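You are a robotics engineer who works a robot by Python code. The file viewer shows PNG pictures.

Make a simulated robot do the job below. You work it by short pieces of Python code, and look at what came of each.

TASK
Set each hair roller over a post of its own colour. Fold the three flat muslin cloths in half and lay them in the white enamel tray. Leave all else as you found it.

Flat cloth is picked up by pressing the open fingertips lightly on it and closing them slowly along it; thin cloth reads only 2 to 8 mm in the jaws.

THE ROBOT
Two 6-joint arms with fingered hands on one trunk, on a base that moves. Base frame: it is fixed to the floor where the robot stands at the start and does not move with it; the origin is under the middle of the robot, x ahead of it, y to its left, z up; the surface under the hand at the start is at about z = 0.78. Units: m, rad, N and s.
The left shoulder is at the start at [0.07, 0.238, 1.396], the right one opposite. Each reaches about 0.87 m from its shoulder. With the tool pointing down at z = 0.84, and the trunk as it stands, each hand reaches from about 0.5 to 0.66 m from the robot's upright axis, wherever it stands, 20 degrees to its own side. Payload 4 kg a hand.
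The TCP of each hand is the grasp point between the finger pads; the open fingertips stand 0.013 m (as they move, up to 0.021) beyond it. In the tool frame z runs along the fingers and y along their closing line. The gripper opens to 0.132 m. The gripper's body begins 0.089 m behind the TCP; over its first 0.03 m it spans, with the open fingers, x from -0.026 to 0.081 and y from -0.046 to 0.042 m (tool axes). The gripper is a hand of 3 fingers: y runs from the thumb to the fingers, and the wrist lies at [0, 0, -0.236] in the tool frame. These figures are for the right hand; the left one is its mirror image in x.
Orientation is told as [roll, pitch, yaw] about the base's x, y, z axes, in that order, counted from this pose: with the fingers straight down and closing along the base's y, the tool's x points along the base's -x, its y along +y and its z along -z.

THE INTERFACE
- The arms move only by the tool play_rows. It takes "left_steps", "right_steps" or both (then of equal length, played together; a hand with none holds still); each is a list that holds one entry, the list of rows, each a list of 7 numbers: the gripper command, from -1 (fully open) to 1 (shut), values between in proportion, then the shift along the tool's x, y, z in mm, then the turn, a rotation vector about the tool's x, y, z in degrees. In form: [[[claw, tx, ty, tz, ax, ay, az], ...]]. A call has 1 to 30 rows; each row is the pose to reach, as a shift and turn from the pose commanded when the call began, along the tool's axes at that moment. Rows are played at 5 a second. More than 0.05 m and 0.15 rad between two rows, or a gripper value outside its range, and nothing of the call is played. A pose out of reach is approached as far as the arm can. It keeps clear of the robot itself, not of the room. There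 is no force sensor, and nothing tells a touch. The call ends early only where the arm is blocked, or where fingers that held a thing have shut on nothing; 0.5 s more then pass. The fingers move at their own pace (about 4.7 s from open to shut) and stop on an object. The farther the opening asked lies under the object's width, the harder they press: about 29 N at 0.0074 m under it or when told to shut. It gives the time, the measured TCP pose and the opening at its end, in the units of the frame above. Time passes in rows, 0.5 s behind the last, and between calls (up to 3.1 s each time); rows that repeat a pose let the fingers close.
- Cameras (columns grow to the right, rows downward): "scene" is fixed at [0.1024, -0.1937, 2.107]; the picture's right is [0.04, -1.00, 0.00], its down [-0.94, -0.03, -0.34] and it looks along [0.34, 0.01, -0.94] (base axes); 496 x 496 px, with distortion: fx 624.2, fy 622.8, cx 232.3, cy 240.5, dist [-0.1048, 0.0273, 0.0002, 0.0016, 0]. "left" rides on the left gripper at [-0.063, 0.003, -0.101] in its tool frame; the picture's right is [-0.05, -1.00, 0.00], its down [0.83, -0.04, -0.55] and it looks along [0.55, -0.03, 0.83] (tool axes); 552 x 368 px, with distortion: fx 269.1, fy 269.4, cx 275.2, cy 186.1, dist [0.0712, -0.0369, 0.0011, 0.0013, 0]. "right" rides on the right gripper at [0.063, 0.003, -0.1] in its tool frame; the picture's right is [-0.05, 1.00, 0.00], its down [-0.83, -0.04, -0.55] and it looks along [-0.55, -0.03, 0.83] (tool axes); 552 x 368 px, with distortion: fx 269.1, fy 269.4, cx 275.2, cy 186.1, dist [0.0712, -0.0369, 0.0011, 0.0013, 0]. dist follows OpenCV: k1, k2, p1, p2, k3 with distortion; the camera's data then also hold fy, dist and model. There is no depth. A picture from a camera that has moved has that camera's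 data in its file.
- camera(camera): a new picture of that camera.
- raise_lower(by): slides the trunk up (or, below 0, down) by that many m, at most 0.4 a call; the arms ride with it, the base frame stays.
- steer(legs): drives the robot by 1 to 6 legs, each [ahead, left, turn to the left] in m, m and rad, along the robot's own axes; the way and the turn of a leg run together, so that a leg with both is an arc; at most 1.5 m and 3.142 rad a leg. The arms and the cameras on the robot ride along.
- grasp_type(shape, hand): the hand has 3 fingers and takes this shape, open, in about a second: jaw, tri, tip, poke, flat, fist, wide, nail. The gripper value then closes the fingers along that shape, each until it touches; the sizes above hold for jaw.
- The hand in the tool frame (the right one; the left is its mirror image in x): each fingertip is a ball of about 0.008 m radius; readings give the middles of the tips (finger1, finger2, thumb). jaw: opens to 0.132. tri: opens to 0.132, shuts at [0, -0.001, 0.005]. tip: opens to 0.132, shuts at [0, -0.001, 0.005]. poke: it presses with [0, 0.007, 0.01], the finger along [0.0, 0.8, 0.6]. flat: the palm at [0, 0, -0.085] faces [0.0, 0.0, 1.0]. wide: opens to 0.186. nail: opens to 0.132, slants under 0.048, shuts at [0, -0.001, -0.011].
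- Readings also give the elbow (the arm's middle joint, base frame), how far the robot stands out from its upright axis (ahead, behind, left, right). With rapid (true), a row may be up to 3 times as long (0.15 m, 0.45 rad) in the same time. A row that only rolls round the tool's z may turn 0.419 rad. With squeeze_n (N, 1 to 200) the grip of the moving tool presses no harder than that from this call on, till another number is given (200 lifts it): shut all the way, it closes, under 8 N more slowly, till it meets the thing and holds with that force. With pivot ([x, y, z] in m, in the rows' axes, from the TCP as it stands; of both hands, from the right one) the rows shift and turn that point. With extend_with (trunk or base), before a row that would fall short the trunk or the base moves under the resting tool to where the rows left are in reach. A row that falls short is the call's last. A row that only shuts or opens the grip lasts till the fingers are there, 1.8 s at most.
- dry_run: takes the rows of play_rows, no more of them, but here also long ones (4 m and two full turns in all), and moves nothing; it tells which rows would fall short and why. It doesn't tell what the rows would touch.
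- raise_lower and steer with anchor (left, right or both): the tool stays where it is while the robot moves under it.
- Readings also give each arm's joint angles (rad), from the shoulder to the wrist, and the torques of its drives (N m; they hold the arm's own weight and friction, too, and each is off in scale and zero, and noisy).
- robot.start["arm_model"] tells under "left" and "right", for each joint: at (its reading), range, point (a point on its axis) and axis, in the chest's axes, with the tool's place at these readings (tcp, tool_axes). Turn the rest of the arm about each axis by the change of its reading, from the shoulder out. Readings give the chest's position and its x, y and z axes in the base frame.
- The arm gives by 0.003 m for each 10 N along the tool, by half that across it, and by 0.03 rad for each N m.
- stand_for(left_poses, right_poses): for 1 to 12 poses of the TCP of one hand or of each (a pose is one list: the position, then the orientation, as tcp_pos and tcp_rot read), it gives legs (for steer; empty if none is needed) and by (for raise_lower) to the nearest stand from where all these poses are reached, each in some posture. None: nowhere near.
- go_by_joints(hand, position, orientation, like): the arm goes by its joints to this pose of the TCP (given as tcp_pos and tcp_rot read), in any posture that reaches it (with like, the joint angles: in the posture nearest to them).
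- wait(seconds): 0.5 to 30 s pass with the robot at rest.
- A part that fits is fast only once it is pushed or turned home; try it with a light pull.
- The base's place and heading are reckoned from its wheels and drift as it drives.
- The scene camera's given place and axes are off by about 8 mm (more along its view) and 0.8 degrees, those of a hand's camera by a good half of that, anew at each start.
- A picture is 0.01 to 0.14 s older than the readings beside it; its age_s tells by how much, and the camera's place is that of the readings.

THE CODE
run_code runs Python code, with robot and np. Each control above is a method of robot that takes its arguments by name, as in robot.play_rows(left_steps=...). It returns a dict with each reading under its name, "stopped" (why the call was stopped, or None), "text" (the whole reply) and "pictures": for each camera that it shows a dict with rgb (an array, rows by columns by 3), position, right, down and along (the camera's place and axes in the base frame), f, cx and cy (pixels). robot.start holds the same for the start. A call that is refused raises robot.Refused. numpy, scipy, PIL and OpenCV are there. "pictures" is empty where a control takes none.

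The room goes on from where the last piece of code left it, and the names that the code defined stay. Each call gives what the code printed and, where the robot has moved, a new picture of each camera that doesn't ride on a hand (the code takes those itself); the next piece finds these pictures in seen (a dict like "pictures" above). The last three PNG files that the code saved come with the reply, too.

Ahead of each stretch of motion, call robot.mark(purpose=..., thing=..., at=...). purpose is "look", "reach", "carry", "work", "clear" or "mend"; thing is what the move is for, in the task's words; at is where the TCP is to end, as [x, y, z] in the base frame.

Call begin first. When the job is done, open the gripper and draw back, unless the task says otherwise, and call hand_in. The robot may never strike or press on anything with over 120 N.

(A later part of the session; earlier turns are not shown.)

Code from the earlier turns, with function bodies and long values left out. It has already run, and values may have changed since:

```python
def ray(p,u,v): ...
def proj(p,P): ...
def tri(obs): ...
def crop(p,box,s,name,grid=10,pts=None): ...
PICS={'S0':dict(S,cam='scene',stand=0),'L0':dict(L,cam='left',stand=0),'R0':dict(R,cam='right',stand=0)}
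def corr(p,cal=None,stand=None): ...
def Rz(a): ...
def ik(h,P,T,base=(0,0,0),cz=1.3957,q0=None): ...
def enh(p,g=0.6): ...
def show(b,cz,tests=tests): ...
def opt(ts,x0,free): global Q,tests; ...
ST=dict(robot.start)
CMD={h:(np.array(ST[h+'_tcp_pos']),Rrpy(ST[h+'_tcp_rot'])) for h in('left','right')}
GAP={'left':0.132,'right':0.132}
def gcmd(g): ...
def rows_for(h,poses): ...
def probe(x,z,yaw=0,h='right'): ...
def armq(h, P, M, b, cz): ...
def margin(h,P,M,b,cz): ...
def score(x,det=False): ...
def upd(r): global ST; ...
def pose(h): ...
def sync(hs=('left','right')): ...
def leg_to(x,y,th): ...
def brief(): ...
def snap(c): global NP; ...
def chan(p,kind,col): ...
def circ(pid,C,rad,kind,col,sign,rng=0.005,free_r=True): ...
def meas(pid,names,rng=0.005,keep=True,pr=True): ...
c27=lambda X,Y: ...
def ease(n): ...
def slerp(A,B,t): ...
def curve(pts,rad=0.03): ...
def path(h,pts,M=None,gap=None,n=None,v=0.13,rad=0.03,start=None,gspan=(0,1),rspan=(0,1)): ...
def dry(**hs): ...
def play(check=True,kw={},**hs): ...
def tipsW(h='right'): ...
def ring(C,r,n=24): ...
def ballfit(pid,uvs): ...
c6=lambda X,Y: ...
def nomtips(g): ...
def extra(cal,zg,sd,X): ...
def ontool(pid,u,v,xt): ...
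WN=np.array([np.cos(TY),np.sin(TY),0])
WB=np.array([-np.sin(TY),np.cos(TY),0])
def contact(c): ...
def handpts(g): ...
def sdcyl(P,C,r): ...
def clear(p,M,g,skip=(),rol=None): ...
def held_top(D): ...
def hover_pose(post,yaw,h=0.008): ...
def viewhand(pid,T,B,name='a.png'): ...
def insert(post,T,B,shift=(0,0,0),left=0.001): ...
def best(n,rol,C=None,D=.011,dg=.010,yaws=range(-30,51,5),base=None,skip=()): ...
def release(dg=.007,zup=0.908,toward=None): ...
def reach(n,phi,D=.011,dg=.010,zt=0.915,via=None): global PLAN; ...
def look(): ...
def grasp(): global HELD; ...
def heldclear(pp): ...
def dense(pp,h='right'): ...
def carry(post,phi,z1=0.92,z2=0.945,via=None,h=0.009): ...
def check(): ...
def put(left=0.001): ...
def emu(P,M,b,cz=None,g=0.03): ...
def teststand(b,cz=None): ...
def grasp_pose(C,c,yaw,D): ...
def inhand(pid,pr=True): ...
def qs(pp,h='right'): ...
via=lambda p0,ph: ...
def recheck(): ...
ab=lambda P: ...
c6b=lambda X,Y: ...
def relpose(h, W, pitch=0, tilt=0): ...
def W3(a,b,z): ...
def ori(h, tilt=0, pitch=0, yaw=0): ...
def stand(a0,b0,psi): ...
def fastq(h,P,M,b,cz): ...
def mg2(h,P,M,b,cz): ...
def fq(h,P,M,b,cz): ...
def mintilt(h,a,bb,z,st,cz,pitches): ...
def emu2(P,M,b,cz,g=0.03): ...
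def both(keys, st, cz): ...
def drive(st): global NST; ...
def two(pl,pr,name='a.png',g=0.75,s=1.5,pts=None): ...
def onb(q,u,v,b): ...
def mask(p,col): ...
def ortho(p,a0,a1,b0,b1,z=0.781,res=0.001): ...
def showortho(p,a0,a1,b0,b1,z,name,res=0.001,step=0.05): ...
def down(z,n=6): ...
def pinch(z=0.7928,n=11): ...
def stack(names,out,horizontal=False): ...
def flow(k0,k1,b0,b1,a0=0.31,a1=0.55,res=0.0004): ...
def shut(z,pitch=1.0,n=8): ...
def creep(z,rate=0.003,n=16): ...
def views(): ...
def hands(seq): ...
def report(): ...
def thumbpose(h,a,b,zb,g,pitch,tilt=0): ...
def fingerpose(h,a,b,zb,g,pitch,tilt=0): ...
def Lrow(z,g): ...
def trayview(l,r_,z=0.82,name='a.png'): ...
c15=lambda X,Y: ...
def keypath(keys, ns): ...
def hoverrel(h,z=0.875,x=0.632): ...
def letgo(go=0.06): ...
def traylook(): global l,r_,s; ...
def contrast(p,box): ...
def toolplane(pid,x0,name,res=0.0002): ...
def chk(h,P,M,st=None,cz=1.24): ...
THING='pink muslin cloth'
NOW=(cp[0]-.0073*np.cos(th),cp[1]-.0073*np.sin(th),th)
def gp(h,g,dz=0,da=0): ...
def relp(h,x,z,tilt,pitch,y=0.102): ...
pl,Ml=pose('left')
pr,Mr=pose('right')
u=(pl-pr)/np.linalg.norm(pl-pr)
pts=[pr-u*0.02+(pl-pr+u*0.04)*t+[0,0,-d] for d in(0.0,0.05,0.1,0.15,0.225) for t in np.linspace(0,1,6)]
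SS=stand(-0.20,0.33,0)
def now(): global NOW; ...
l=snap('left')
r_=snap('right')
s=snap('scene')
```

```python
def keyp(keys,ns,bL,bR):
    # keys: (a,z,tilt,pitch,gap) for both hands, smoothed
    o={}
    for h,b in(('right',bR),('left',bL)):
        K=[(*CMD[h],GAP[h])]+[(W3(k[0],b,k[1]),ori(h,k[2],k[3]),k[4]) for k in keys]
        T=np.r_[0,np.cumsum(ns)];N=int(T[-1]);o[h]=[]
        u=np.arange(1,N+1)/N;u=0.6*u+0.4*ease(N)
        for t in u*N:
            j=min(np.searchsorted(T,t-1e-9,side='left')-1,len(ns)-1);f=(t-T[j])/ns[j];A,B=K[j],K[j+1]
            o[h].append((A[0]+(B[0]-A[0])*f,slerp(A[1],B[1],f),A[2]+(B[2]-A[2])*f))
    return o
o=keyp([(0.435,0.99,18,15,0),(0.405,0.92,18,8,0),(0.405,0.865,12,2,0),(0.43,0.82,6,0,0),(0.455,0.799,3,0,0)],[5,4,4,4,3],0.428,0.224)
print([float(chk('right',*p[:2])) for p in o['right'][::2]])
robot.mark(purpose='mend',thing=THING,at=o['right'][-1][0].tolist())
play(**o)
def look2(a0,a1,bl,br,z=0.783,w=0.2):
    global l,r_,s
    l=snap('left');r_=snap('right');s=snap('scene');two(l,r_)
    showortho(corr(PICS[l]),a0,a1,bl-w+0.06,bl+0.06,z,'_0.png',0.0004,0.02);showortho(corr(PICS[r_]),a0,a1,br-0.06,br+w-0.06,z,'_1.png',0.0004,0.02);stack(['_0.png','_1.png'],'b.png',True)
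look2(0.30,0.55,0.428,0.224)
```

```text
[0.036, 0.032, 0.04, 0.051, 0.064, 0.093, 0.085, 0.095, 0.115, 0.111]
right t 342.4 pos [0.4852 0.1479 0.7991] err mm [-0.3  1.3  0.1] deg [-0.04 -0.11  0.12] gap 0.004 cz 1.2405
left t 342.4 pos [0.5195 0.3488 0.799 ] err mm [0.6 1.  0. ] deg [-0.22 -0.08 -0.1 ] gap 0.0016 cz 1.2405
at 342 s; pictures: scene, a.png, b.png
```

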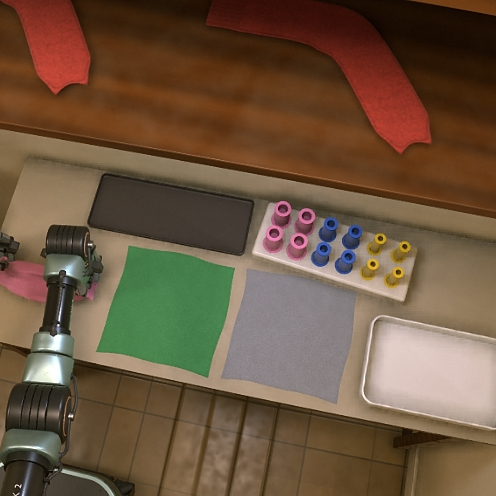

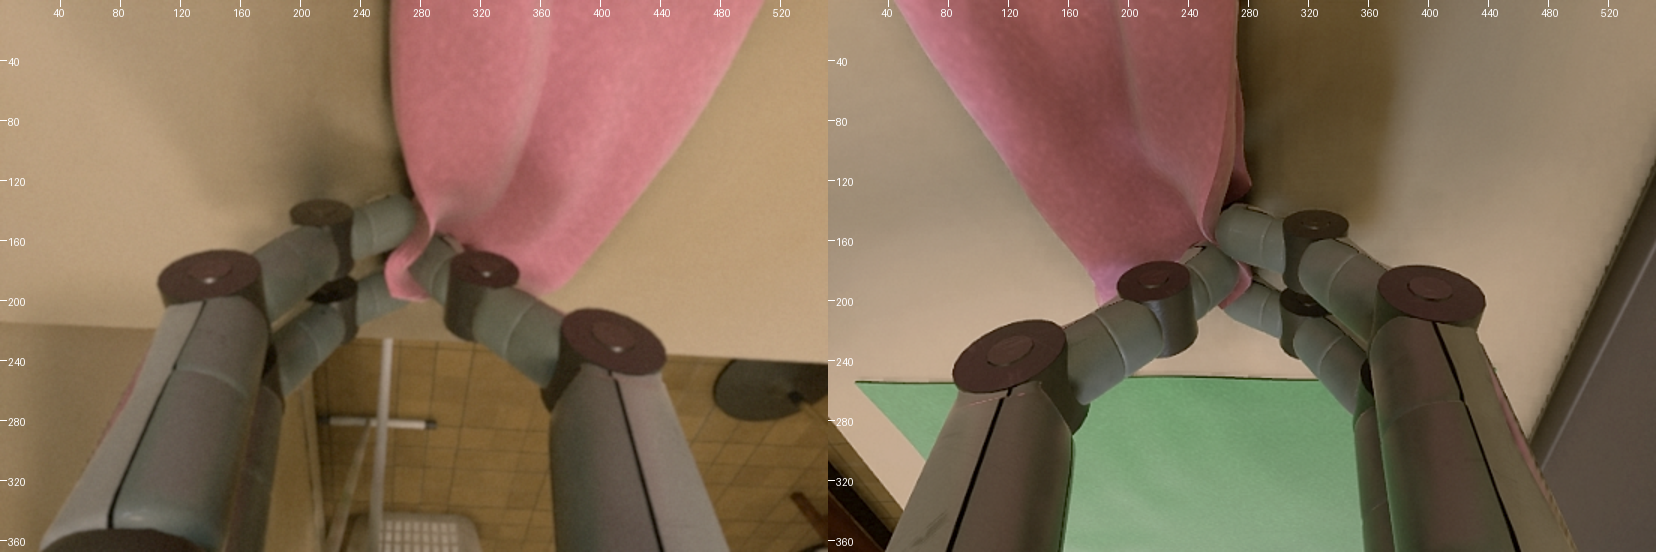

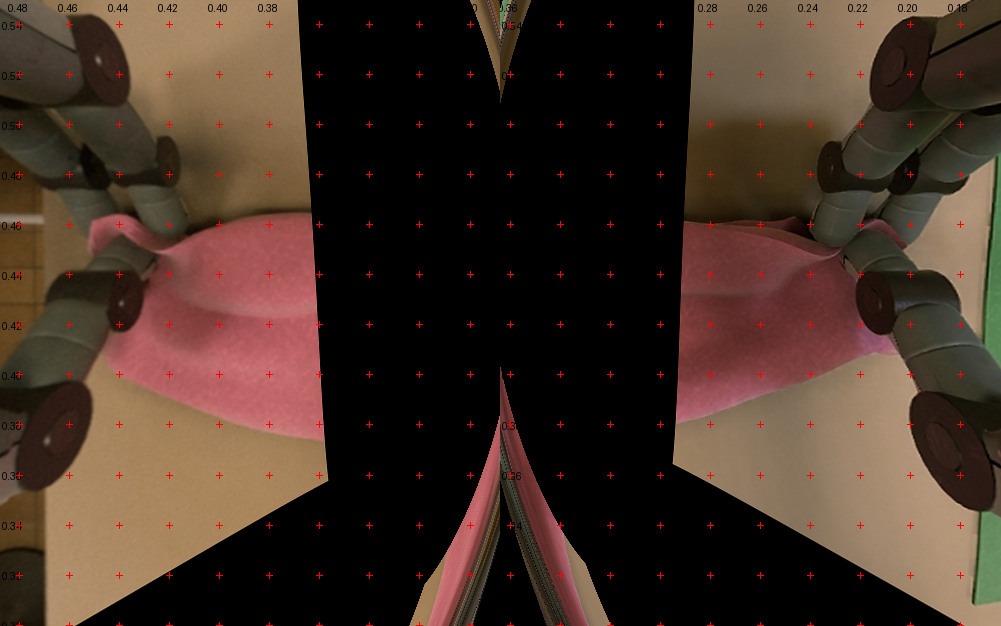

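```python
p,M=CMD['left']
L_=[(p+[0,0,0.0007*k],M,0.004*k) for k in range(1,6)]+[(p+[0,0,0.004],M,0.02)]
robot.mark(purpose='mend',thing=THING,at=L_[-1][0].tolist())
play(left=L_)
l=snap('left');crop(enh(PICS[l],0.75),(170,40,430,240),5,'a.png',20)
showortho(corr(PICS[l]),0.36,0.51,0.35,0.48,0.785,'b.png',0.0002,0.01)
print([ab(t).round(4) for t in tipsW('left')])
```

```text
left t 344.5 pos [0.5199 0.3486 0.8027] err mm [ 1.   0.8 -0.3] deg [-0.22 -0.08 -0.1 ] gap 0.0214 cz 1.2405
[array([0.4733, 0.4167, 0.7985]), array([0.4748, 0.4403, 0.7975]), array([0.4374, 0.4282, 0.7984])]
at 345 s; pictures: scene, a.png, b.png
```

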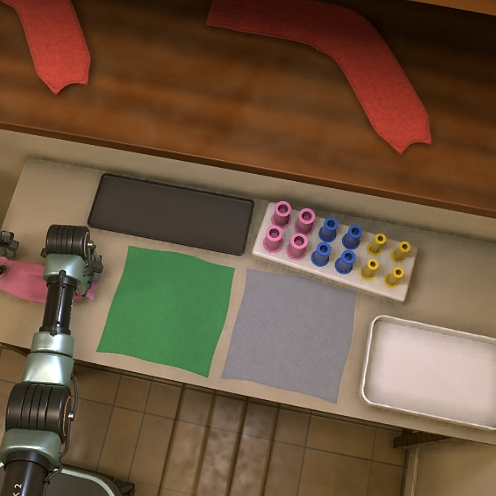

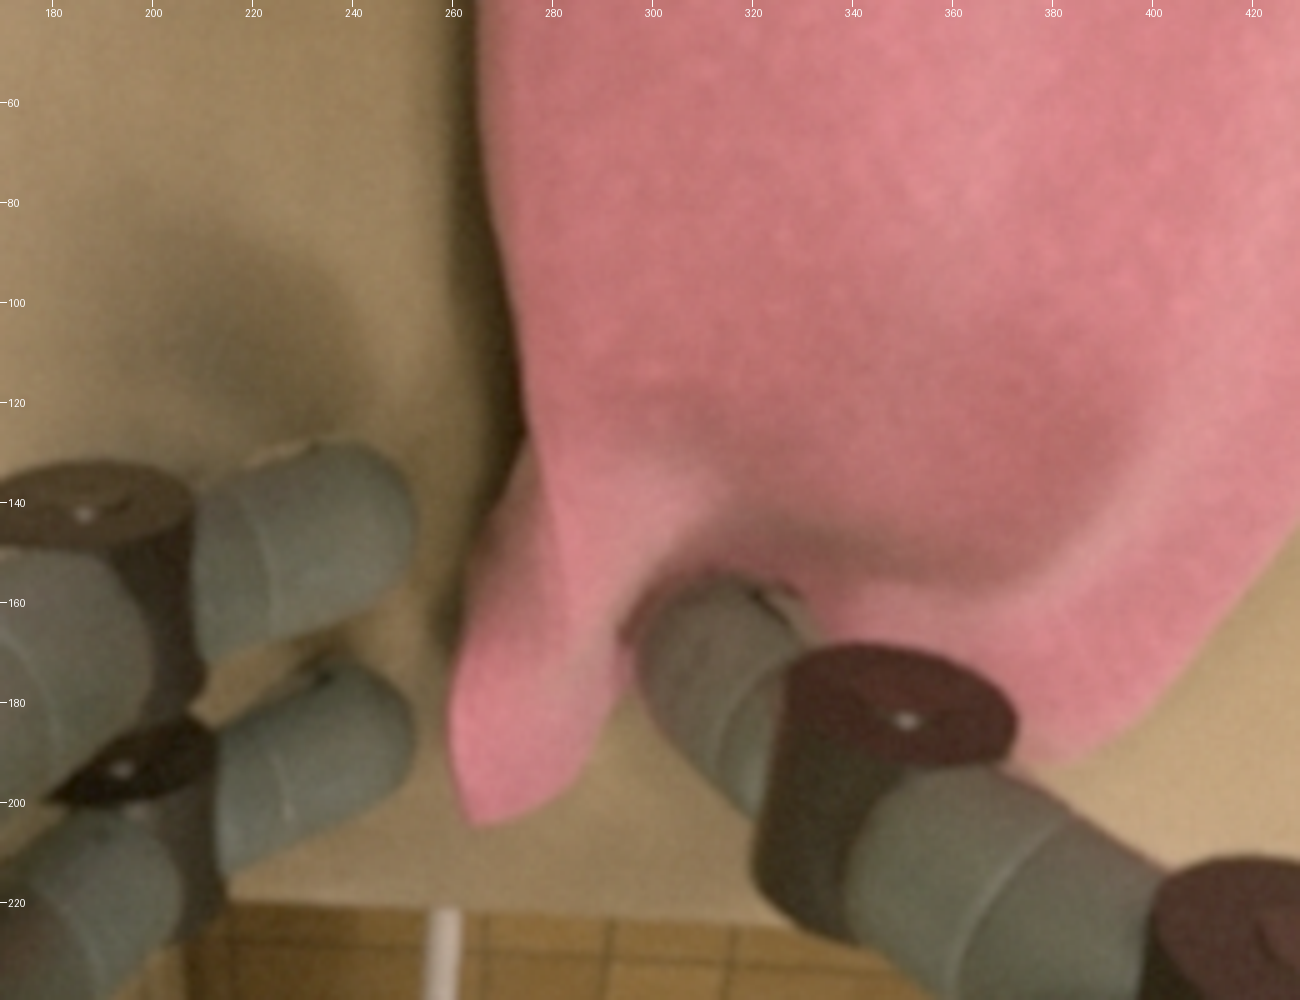

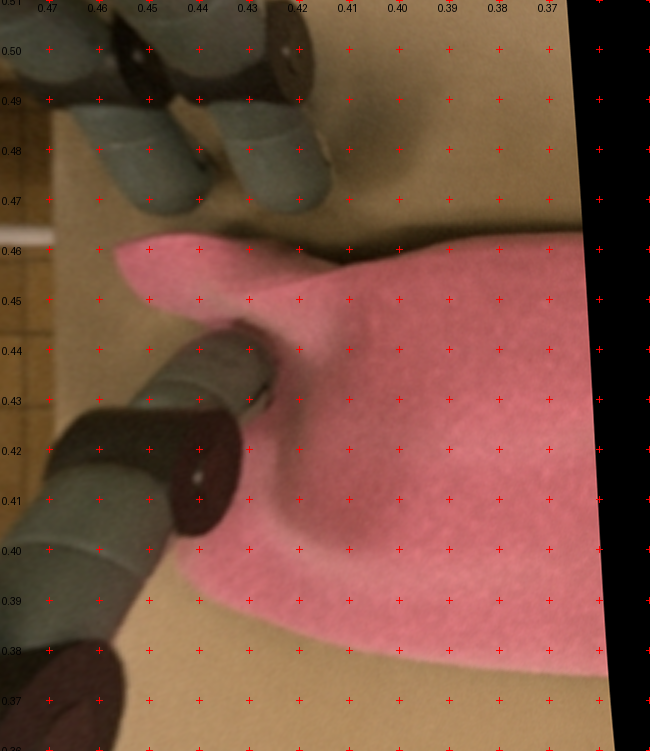

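```python
l0=l
p,M=CMD['left'];P=p+WB*0.011-WN*0.002
L_=path('left',[P],M,0.02,n=3)
robot.mark(purpose='mend',thing=THING,at=P.tolist())
play(left=L_)
l=snap('left');crop(enh(PICS[l],0.75),(170,40,430,240),5,'a.png',20)
print([ab(t).round(4) for t in tipsW('left')])
```

```text
left t 345.6 pos [0.5189 0.3598 0.8028] err mm [ 0.2  0.8 -0.2] deg [-0.22 -0.08 -0.1 ] gap 0.0214 cz 1.2405
[array([0.4704, 0.4275, 0.7986]), array([0.472 , 0.4512, 0.7976]), array([0.4346, 0.4391, 0.7985])]
at 346 s; pictures: scene, a.png
```

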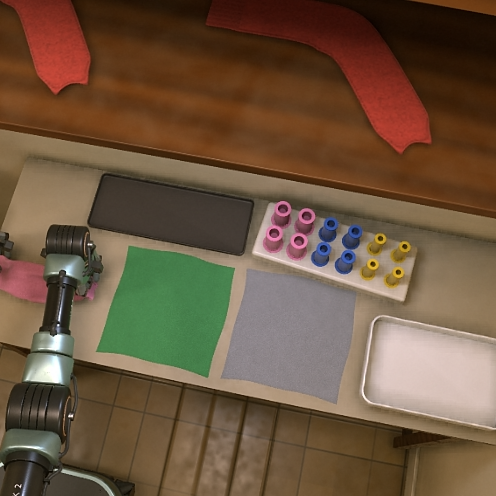

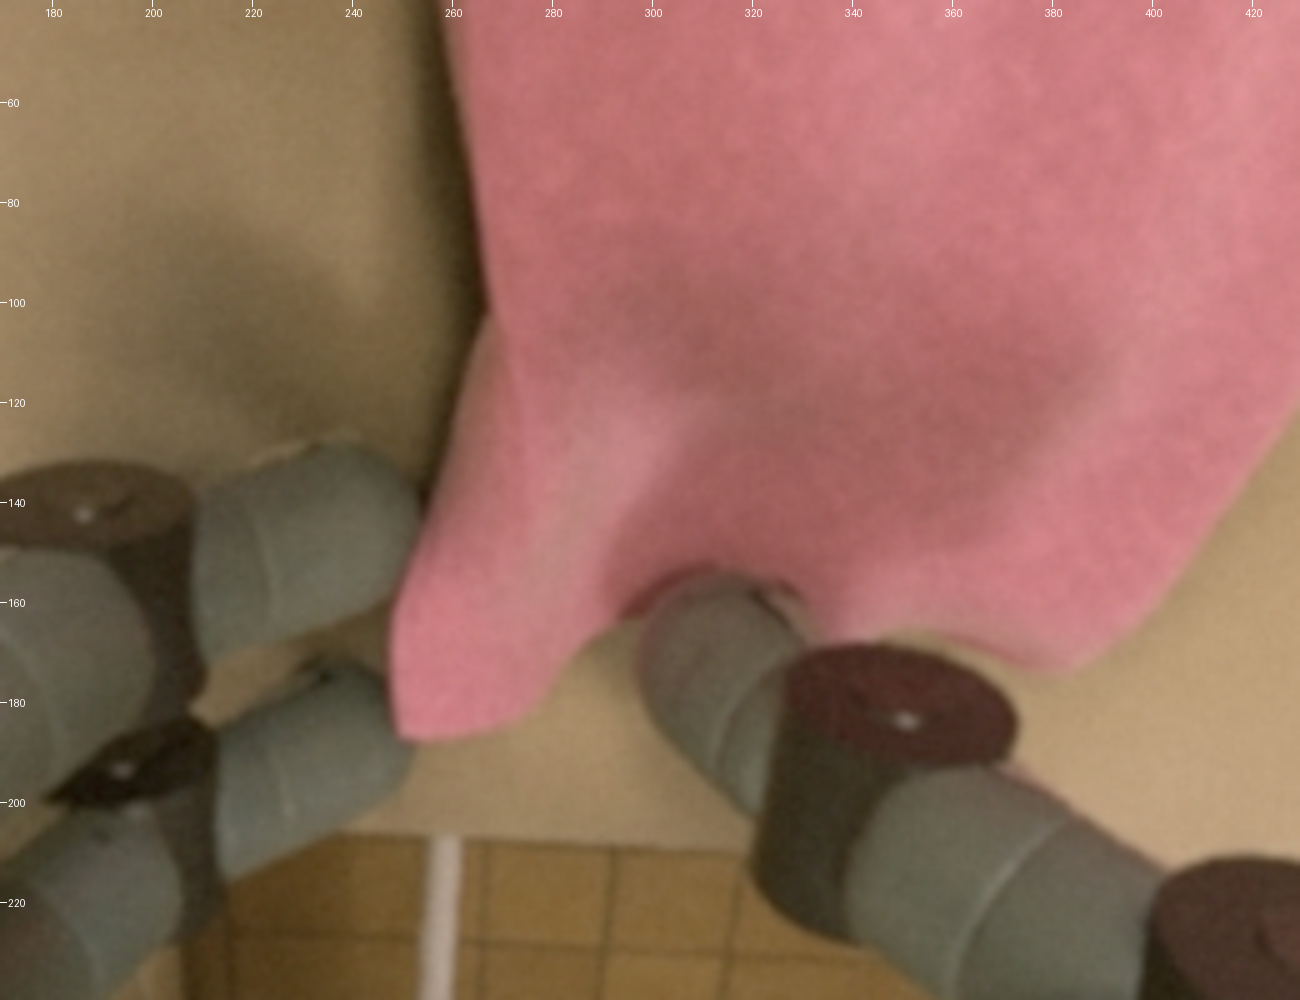

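```python
p,M=CMD['left'];P=p-WB*0.002+WN*0.001-np.array([0,0,0.0015])
L_=[(p+(P-p)*0.5,M,0.02)]+[(P,M,max(0,0.02-0.0042*k)) for k in range(1,7)]+[(P,M,0)]
R_=[(*CMD['right'],0)]*len(L_)
bL=ab(P)[1]
L_+=path('left',[P+[0,0,0.05],W3(0.475,bL-0.006,0.93)],ori('left',4,6),0,n=11,start=L_[-1],rad=0.04)
R_+=path('right',[R_[-1][0]+[0,0,0.05],W3(0.475,0.222,0.93)],ori('right',4,6),0,n=11,start=R_[-1],rad=0.04)
robot.mark(purpose='mend',thing=THING,at=L_[-1][0].tolist())
play(left=L_,right=R_)
l=snap('left');r_=snap('right');two(l,r_)
s=snap('scene');crop(PICS[s],(0,180,160,360),5,'b.png',20)
```

```text
left t 350.3 pos [0.539  0.3486 0.9297] err mm [-0.1  1.1 -0.3] deg [ 0.18 -0.09  0.14] gap 0.0052 cz 1.2405
right t 350.3 pos [0.5042 0.1424 0.9304] err mm [-0.7  1.1  0.4] deg [-0.06  0.12 -0.  ] gap 0.004 cz 1.2405
at 351 s; pictures: scene, a.png, b.png
```

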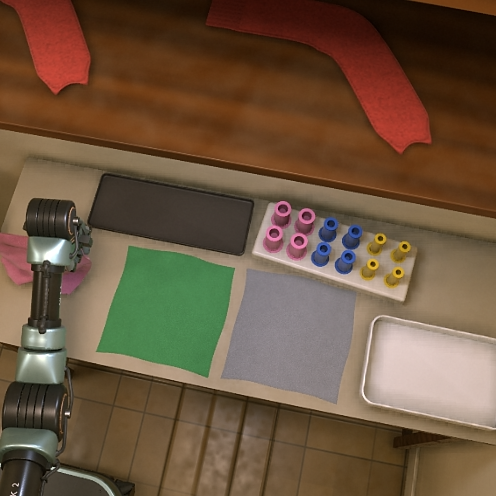

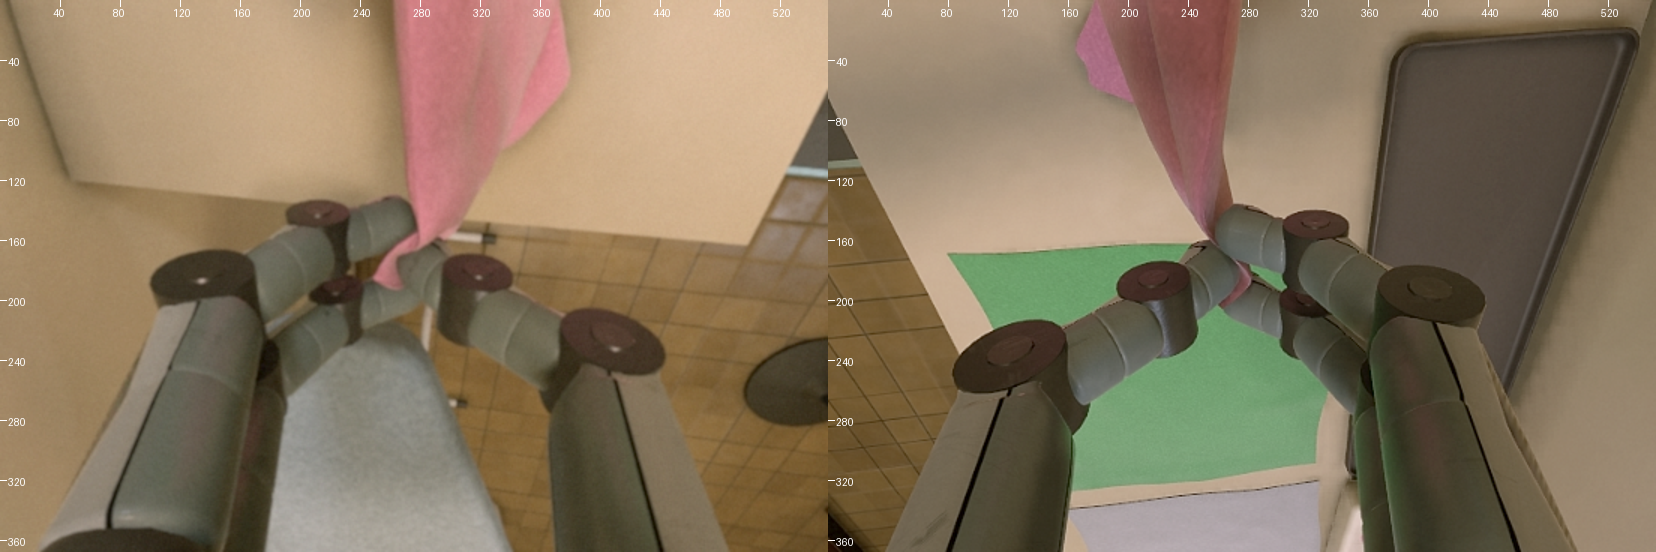

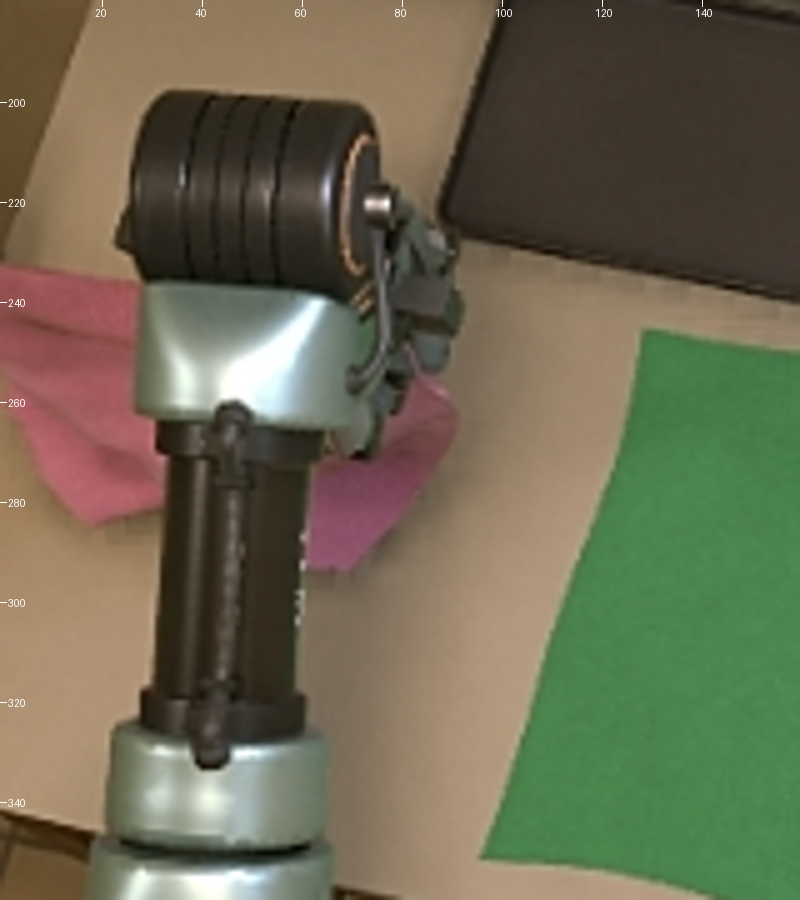

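```python
o={h:path(h,[CMD[h][0]+[0,0,0.07]+WN*0.02,W3(0.555,b,1.055)],ori(h,4,21),0,n=9,rad=0.05) for h,b in(('left',0.427),('right',0.216))}
robot.mark(purpose='mend',thing=THING,at=o['right'][-1][0].tolist())
play(**o)
l=snap('left');r_=snap('right');s=snap('scene')
pl,Ml=pose('left');pr,Mr=pose('right');u=(pl-pr)/np.linalg.norm(pl-pr)
pts=[pr-u*0.02+(pl-pr+u*0.03)*t+[0,0,-d] for d in(0.0,0.1,0.15,0.235) for t in np.linspace(0,1,6)]
two(l,r_,pts=pts)
crop(PICS[s],(0,150,160,330),5,'b.png',20,pts=proj(corr(PICS[s]),pts))
```

```text
left t 352.9 pos [0.6182 0.332  1.0556] err mm [0.8 1.5 0.6] deg [-0.17 -0.01  0.24] gap 0.005 cz 1.2405
right t 352.9 pos [0.5822 0.1233 1.0555] err mm [-0.7  1.   0.5] deg [ 0.04 -0.04  0.  ] gap 0.004 cz 1.2405
at 355 s; pictures: scene, a.png, b.png
```

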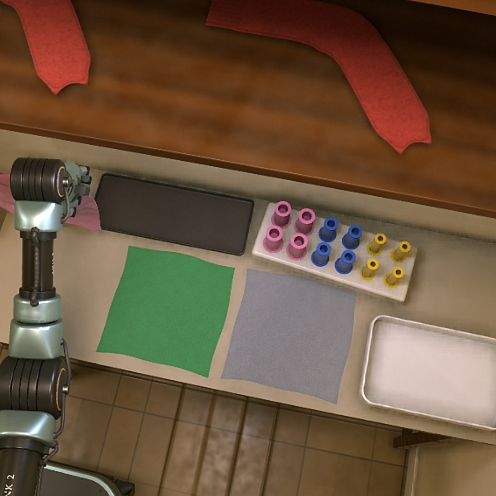

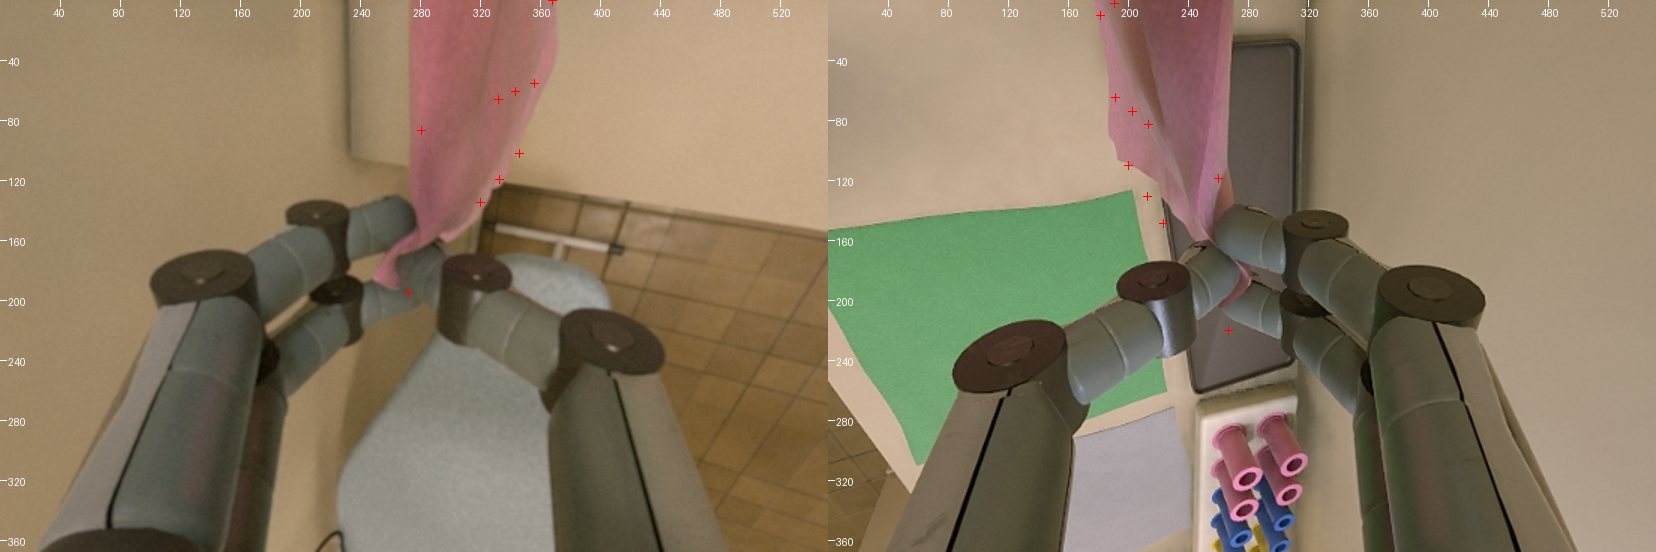

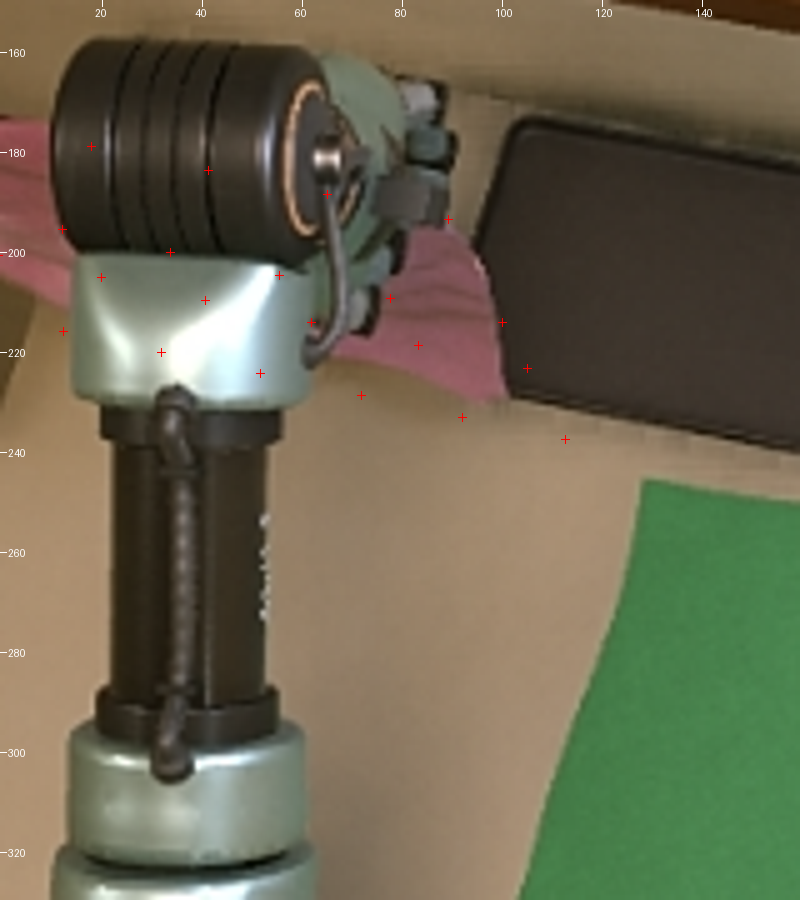

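```python
X,e=tri([(corr(PICS[s]),101,229),(corr(PICS[r_]),192,107)]);print(ab(X).round(3),e)
crop(contrast(PICS[r_],(170,0,280,170)),(150,0,310,210),5,'a.png',20)
crop(contrast(PICS[l],(270,0,380,170)),(230,0,400,210),5,'b.png',20)
crop(contrast(PICS[s],(0,170,105,235)),(0,160,120,250),9,'c.png',10)
```

```text
[0.546 0.212 0.877] [array([-1.1,  1.3]), array([3.9, 1.4])]
at 355 s; pictures: a.png, b.png, c.png
```

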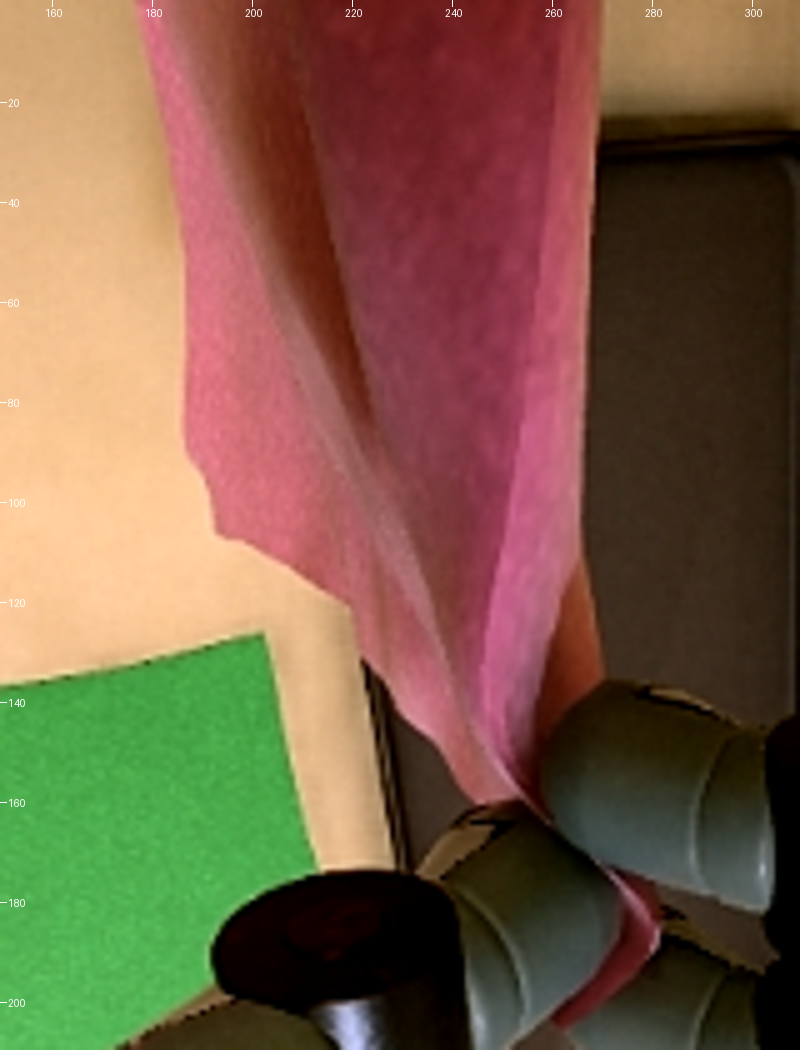

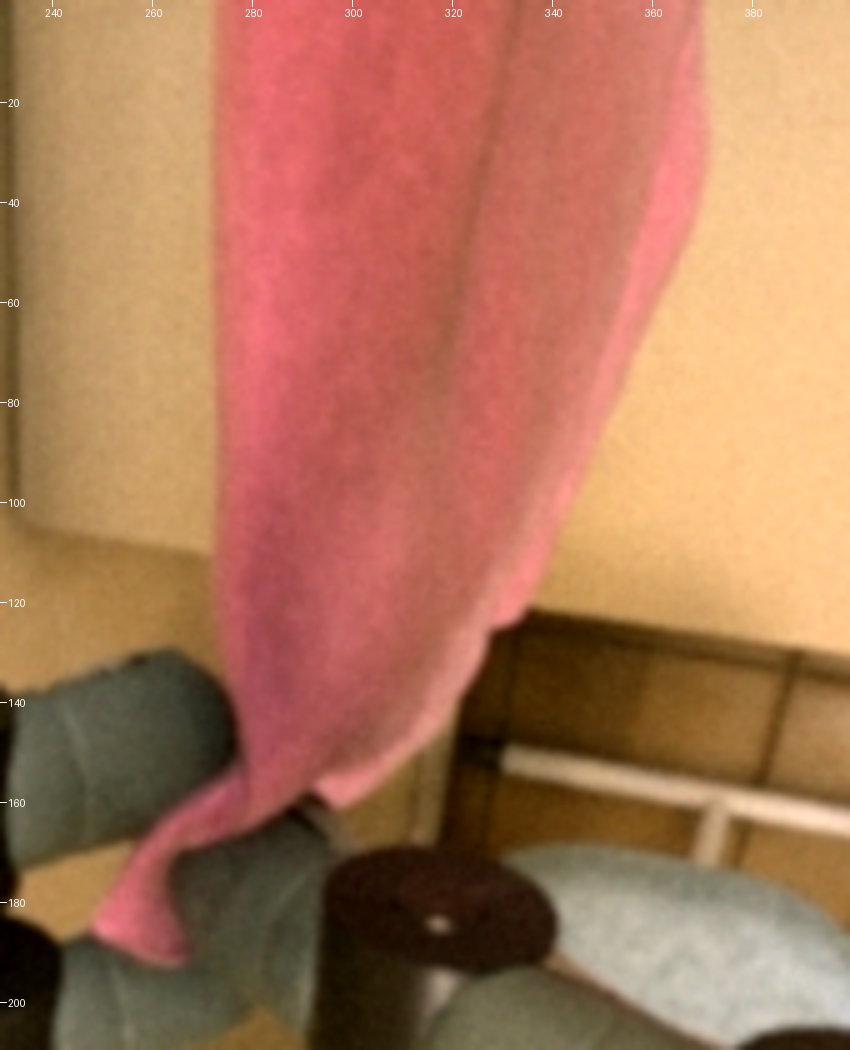

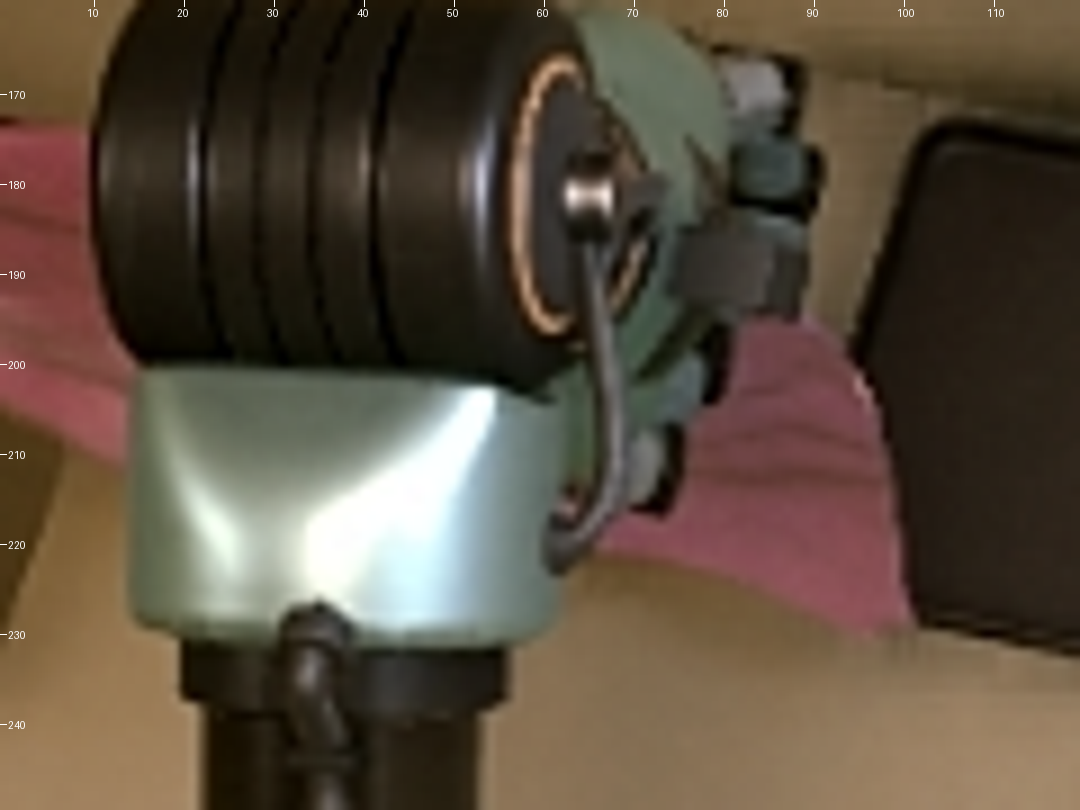

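```python
Sc=np.array([(84,193.5),(89,195.5),(93,199),(96,203.5),(97.7,209),(98.7,215),(99.3,221),(101,229)])
def d2poly(q,C):
    best=1e9
    for A_,B_ in zip(C[:-1],C[1:]):
        t=np.clip((q-A_)@(B_-A_)/((B_-A_)@(B_-A_)),0,1);best=min(best,np.linalg.norm(q-A_-t*(B_-A_)))
    return best
pR=corr(PICS[r_]);pS=corr(PICS[s])
for uv in[(244,161),(237,148),(229,141),(222,132),(220,121),(206,113),(192,107),(190,96),(186,88),(187,50)]:
    d=ray(pR,*uv);o_=np.array(pR['position']);ts=np.arange(0.1,0.4,0.001);X=o_+ts[:,None]*d
    Q=np.array(proj(pS,X));e=[d2poly(q,Sc) for q in Q];i=int(np.argmin(e))
    print(uv,ab(X[i]).round(3),Q[i].round(1),round(e[i],1))
print(ab(pose('right')[0]),ab(np.array(pR['position'])))
```

```text
(244, 161) [0.561 0.2   0.991] [ 96.  203.5] 0.0
(237, 148) [0.561 0.202 0.972] [ 97.1 207.1] 0.0
(229, 141) [0.559 0.202 0.956] [ 98.2 211.1] 0.1
(222, 132) [0.558 0.205 0.939] [ 98.6 214.9] 0.1
(220, 121) [0.56  0.209 0.921] [ 98.9 216.7] 0.0
(206, 113) [0.553 0.21  0.893] [100.1 224.8] 0.0
(192, 107) [0.543 0.213 0.876] [ 99.  231.8] 3.4
(190, 96) [0.544 0.221 0.86 ] [ 97.4 233.2] 5.5
(186, 88) [0.542 0.227 0.849] [ 95.7 235.1] 8.1
(187, 50) [0.557 0.257 0.773] [ 92.1 238.3] 12.9
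[0.5542 0.2169 1.0555] [0.5239 0.2742 1.1543]
at 355 s; pictures: none, as the robot has not moved
```

```python
o=keyp([(0.558,0.97,4,20,0),(0.52,0.925,4,13,0),(0.45,0.865,6,2,0),(0.39,0.825,11,-2,0),(0.35,0.803,15,-2,0)],[4,3,5,4,4],0.427,0.216)
print([float(chk('right',*p[:2])) for p in o['right'][1::2]])
robot.mark(purpose='mend',thing=THING,at=o['right'][-1][0].tolist())
play(**o)
look2(0.28,0.59,0.427,0.216)
showortho(corr(PICS[s]),0.26,0.60,0.14,0.48,0.783,'c.png',0.0005,0.02)
```

```text
[0.161, 0.147, 0.149, 0.168, 0.156, 0.133, 0.106, 0.086, 0.072, 0.062]
right t 360.9 pos [0.3801 0.1571 0.803 ] err mm [-0.5  1.3  0. ] deg [-0.06  0.23  0.08] gap 0.0036 cz 1.2405
left t 360.9 pos [0.4149 0.3654 0.8028] err mm [-0.2  1.4 -0.2] deg [-0.03  0.33 -0.1 ] gap 0.0049 cz 1.2405
at 361 s; pictures: scene, a.png, b.png, c.png
```

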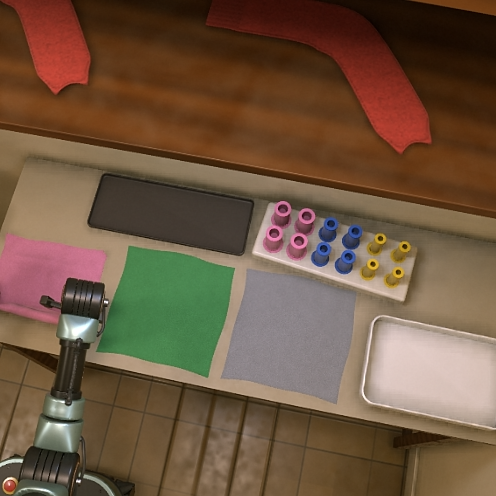

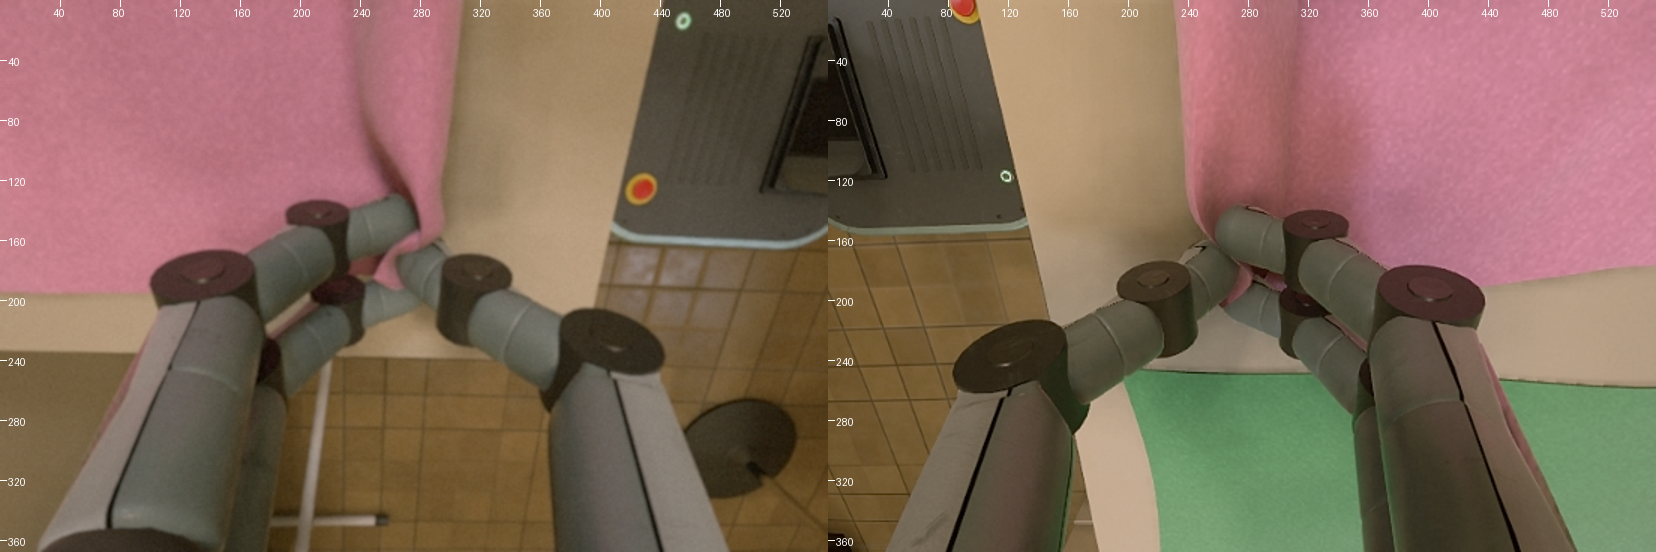

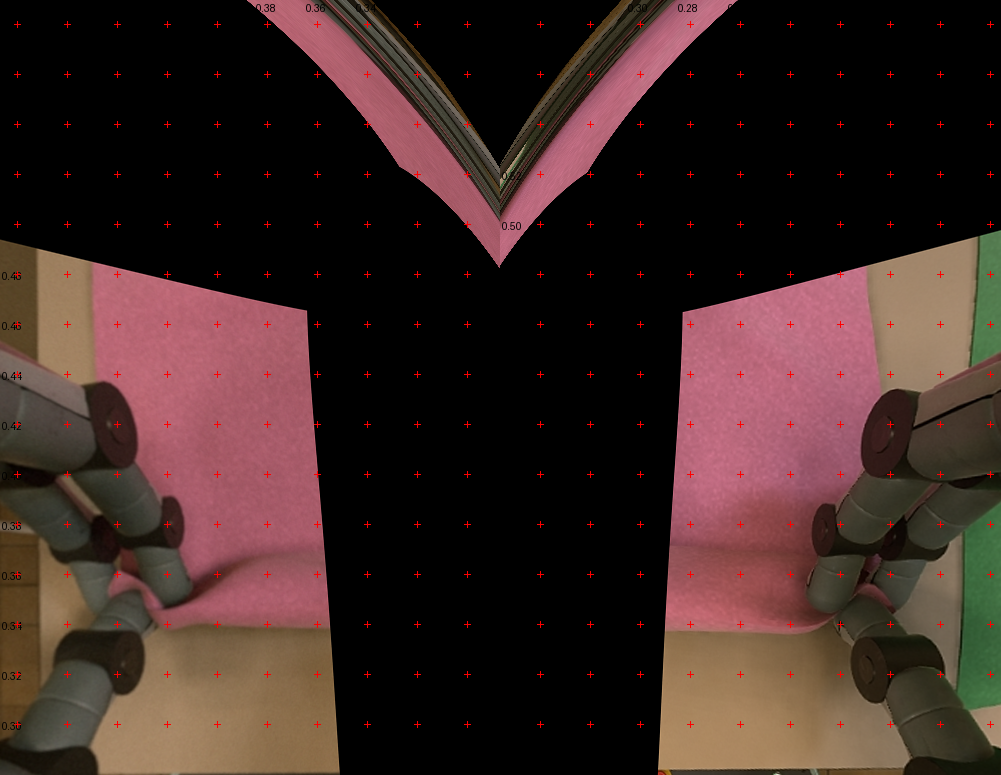

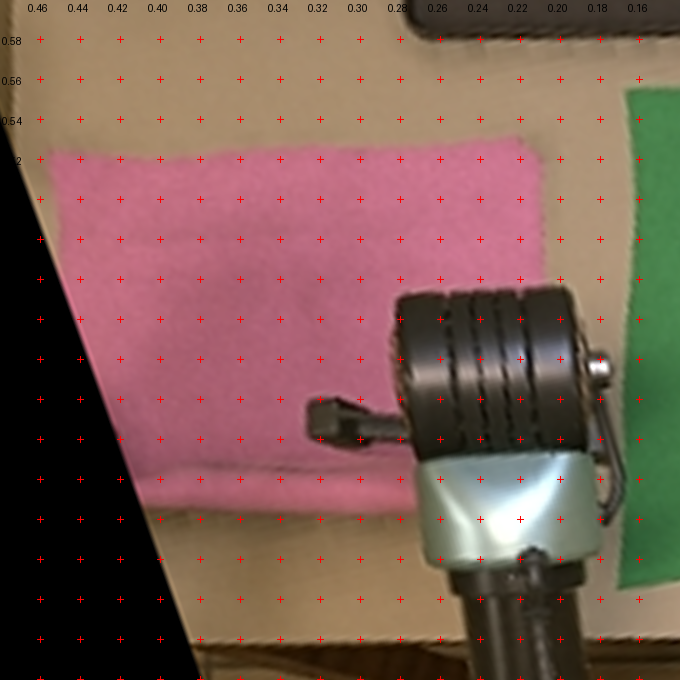

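```python
ims=[PICS[s]['rgb'].astype(float)]+[PICS[snap('scene')]['rgb'].astype(float) for _ in range(5)]
q=dict(PICS[s]);A_=np.mean(ims,0);q['rgb']=A_.astype(np.uint8)
sub=A_[245:300,15:60];lo=sub.min((0,1))-3;hi=sub.max((0,1))+12
q2=dict(q);g_=A_.mean(2);g_=np.clip((g_-sub.mean(2).min()+4)/(np.ptp(sub.mean(2))+16)*255,0,255);q2['rgb']=np.dstack([g_]*3).astype(np.uint8)
crop(q,(0,220,120,330),9,'a.png',10);crop(q2,(0,220,120,330),9,'b.png',10)
```

```text
at 361 s; pictures: a.png, b.png
```

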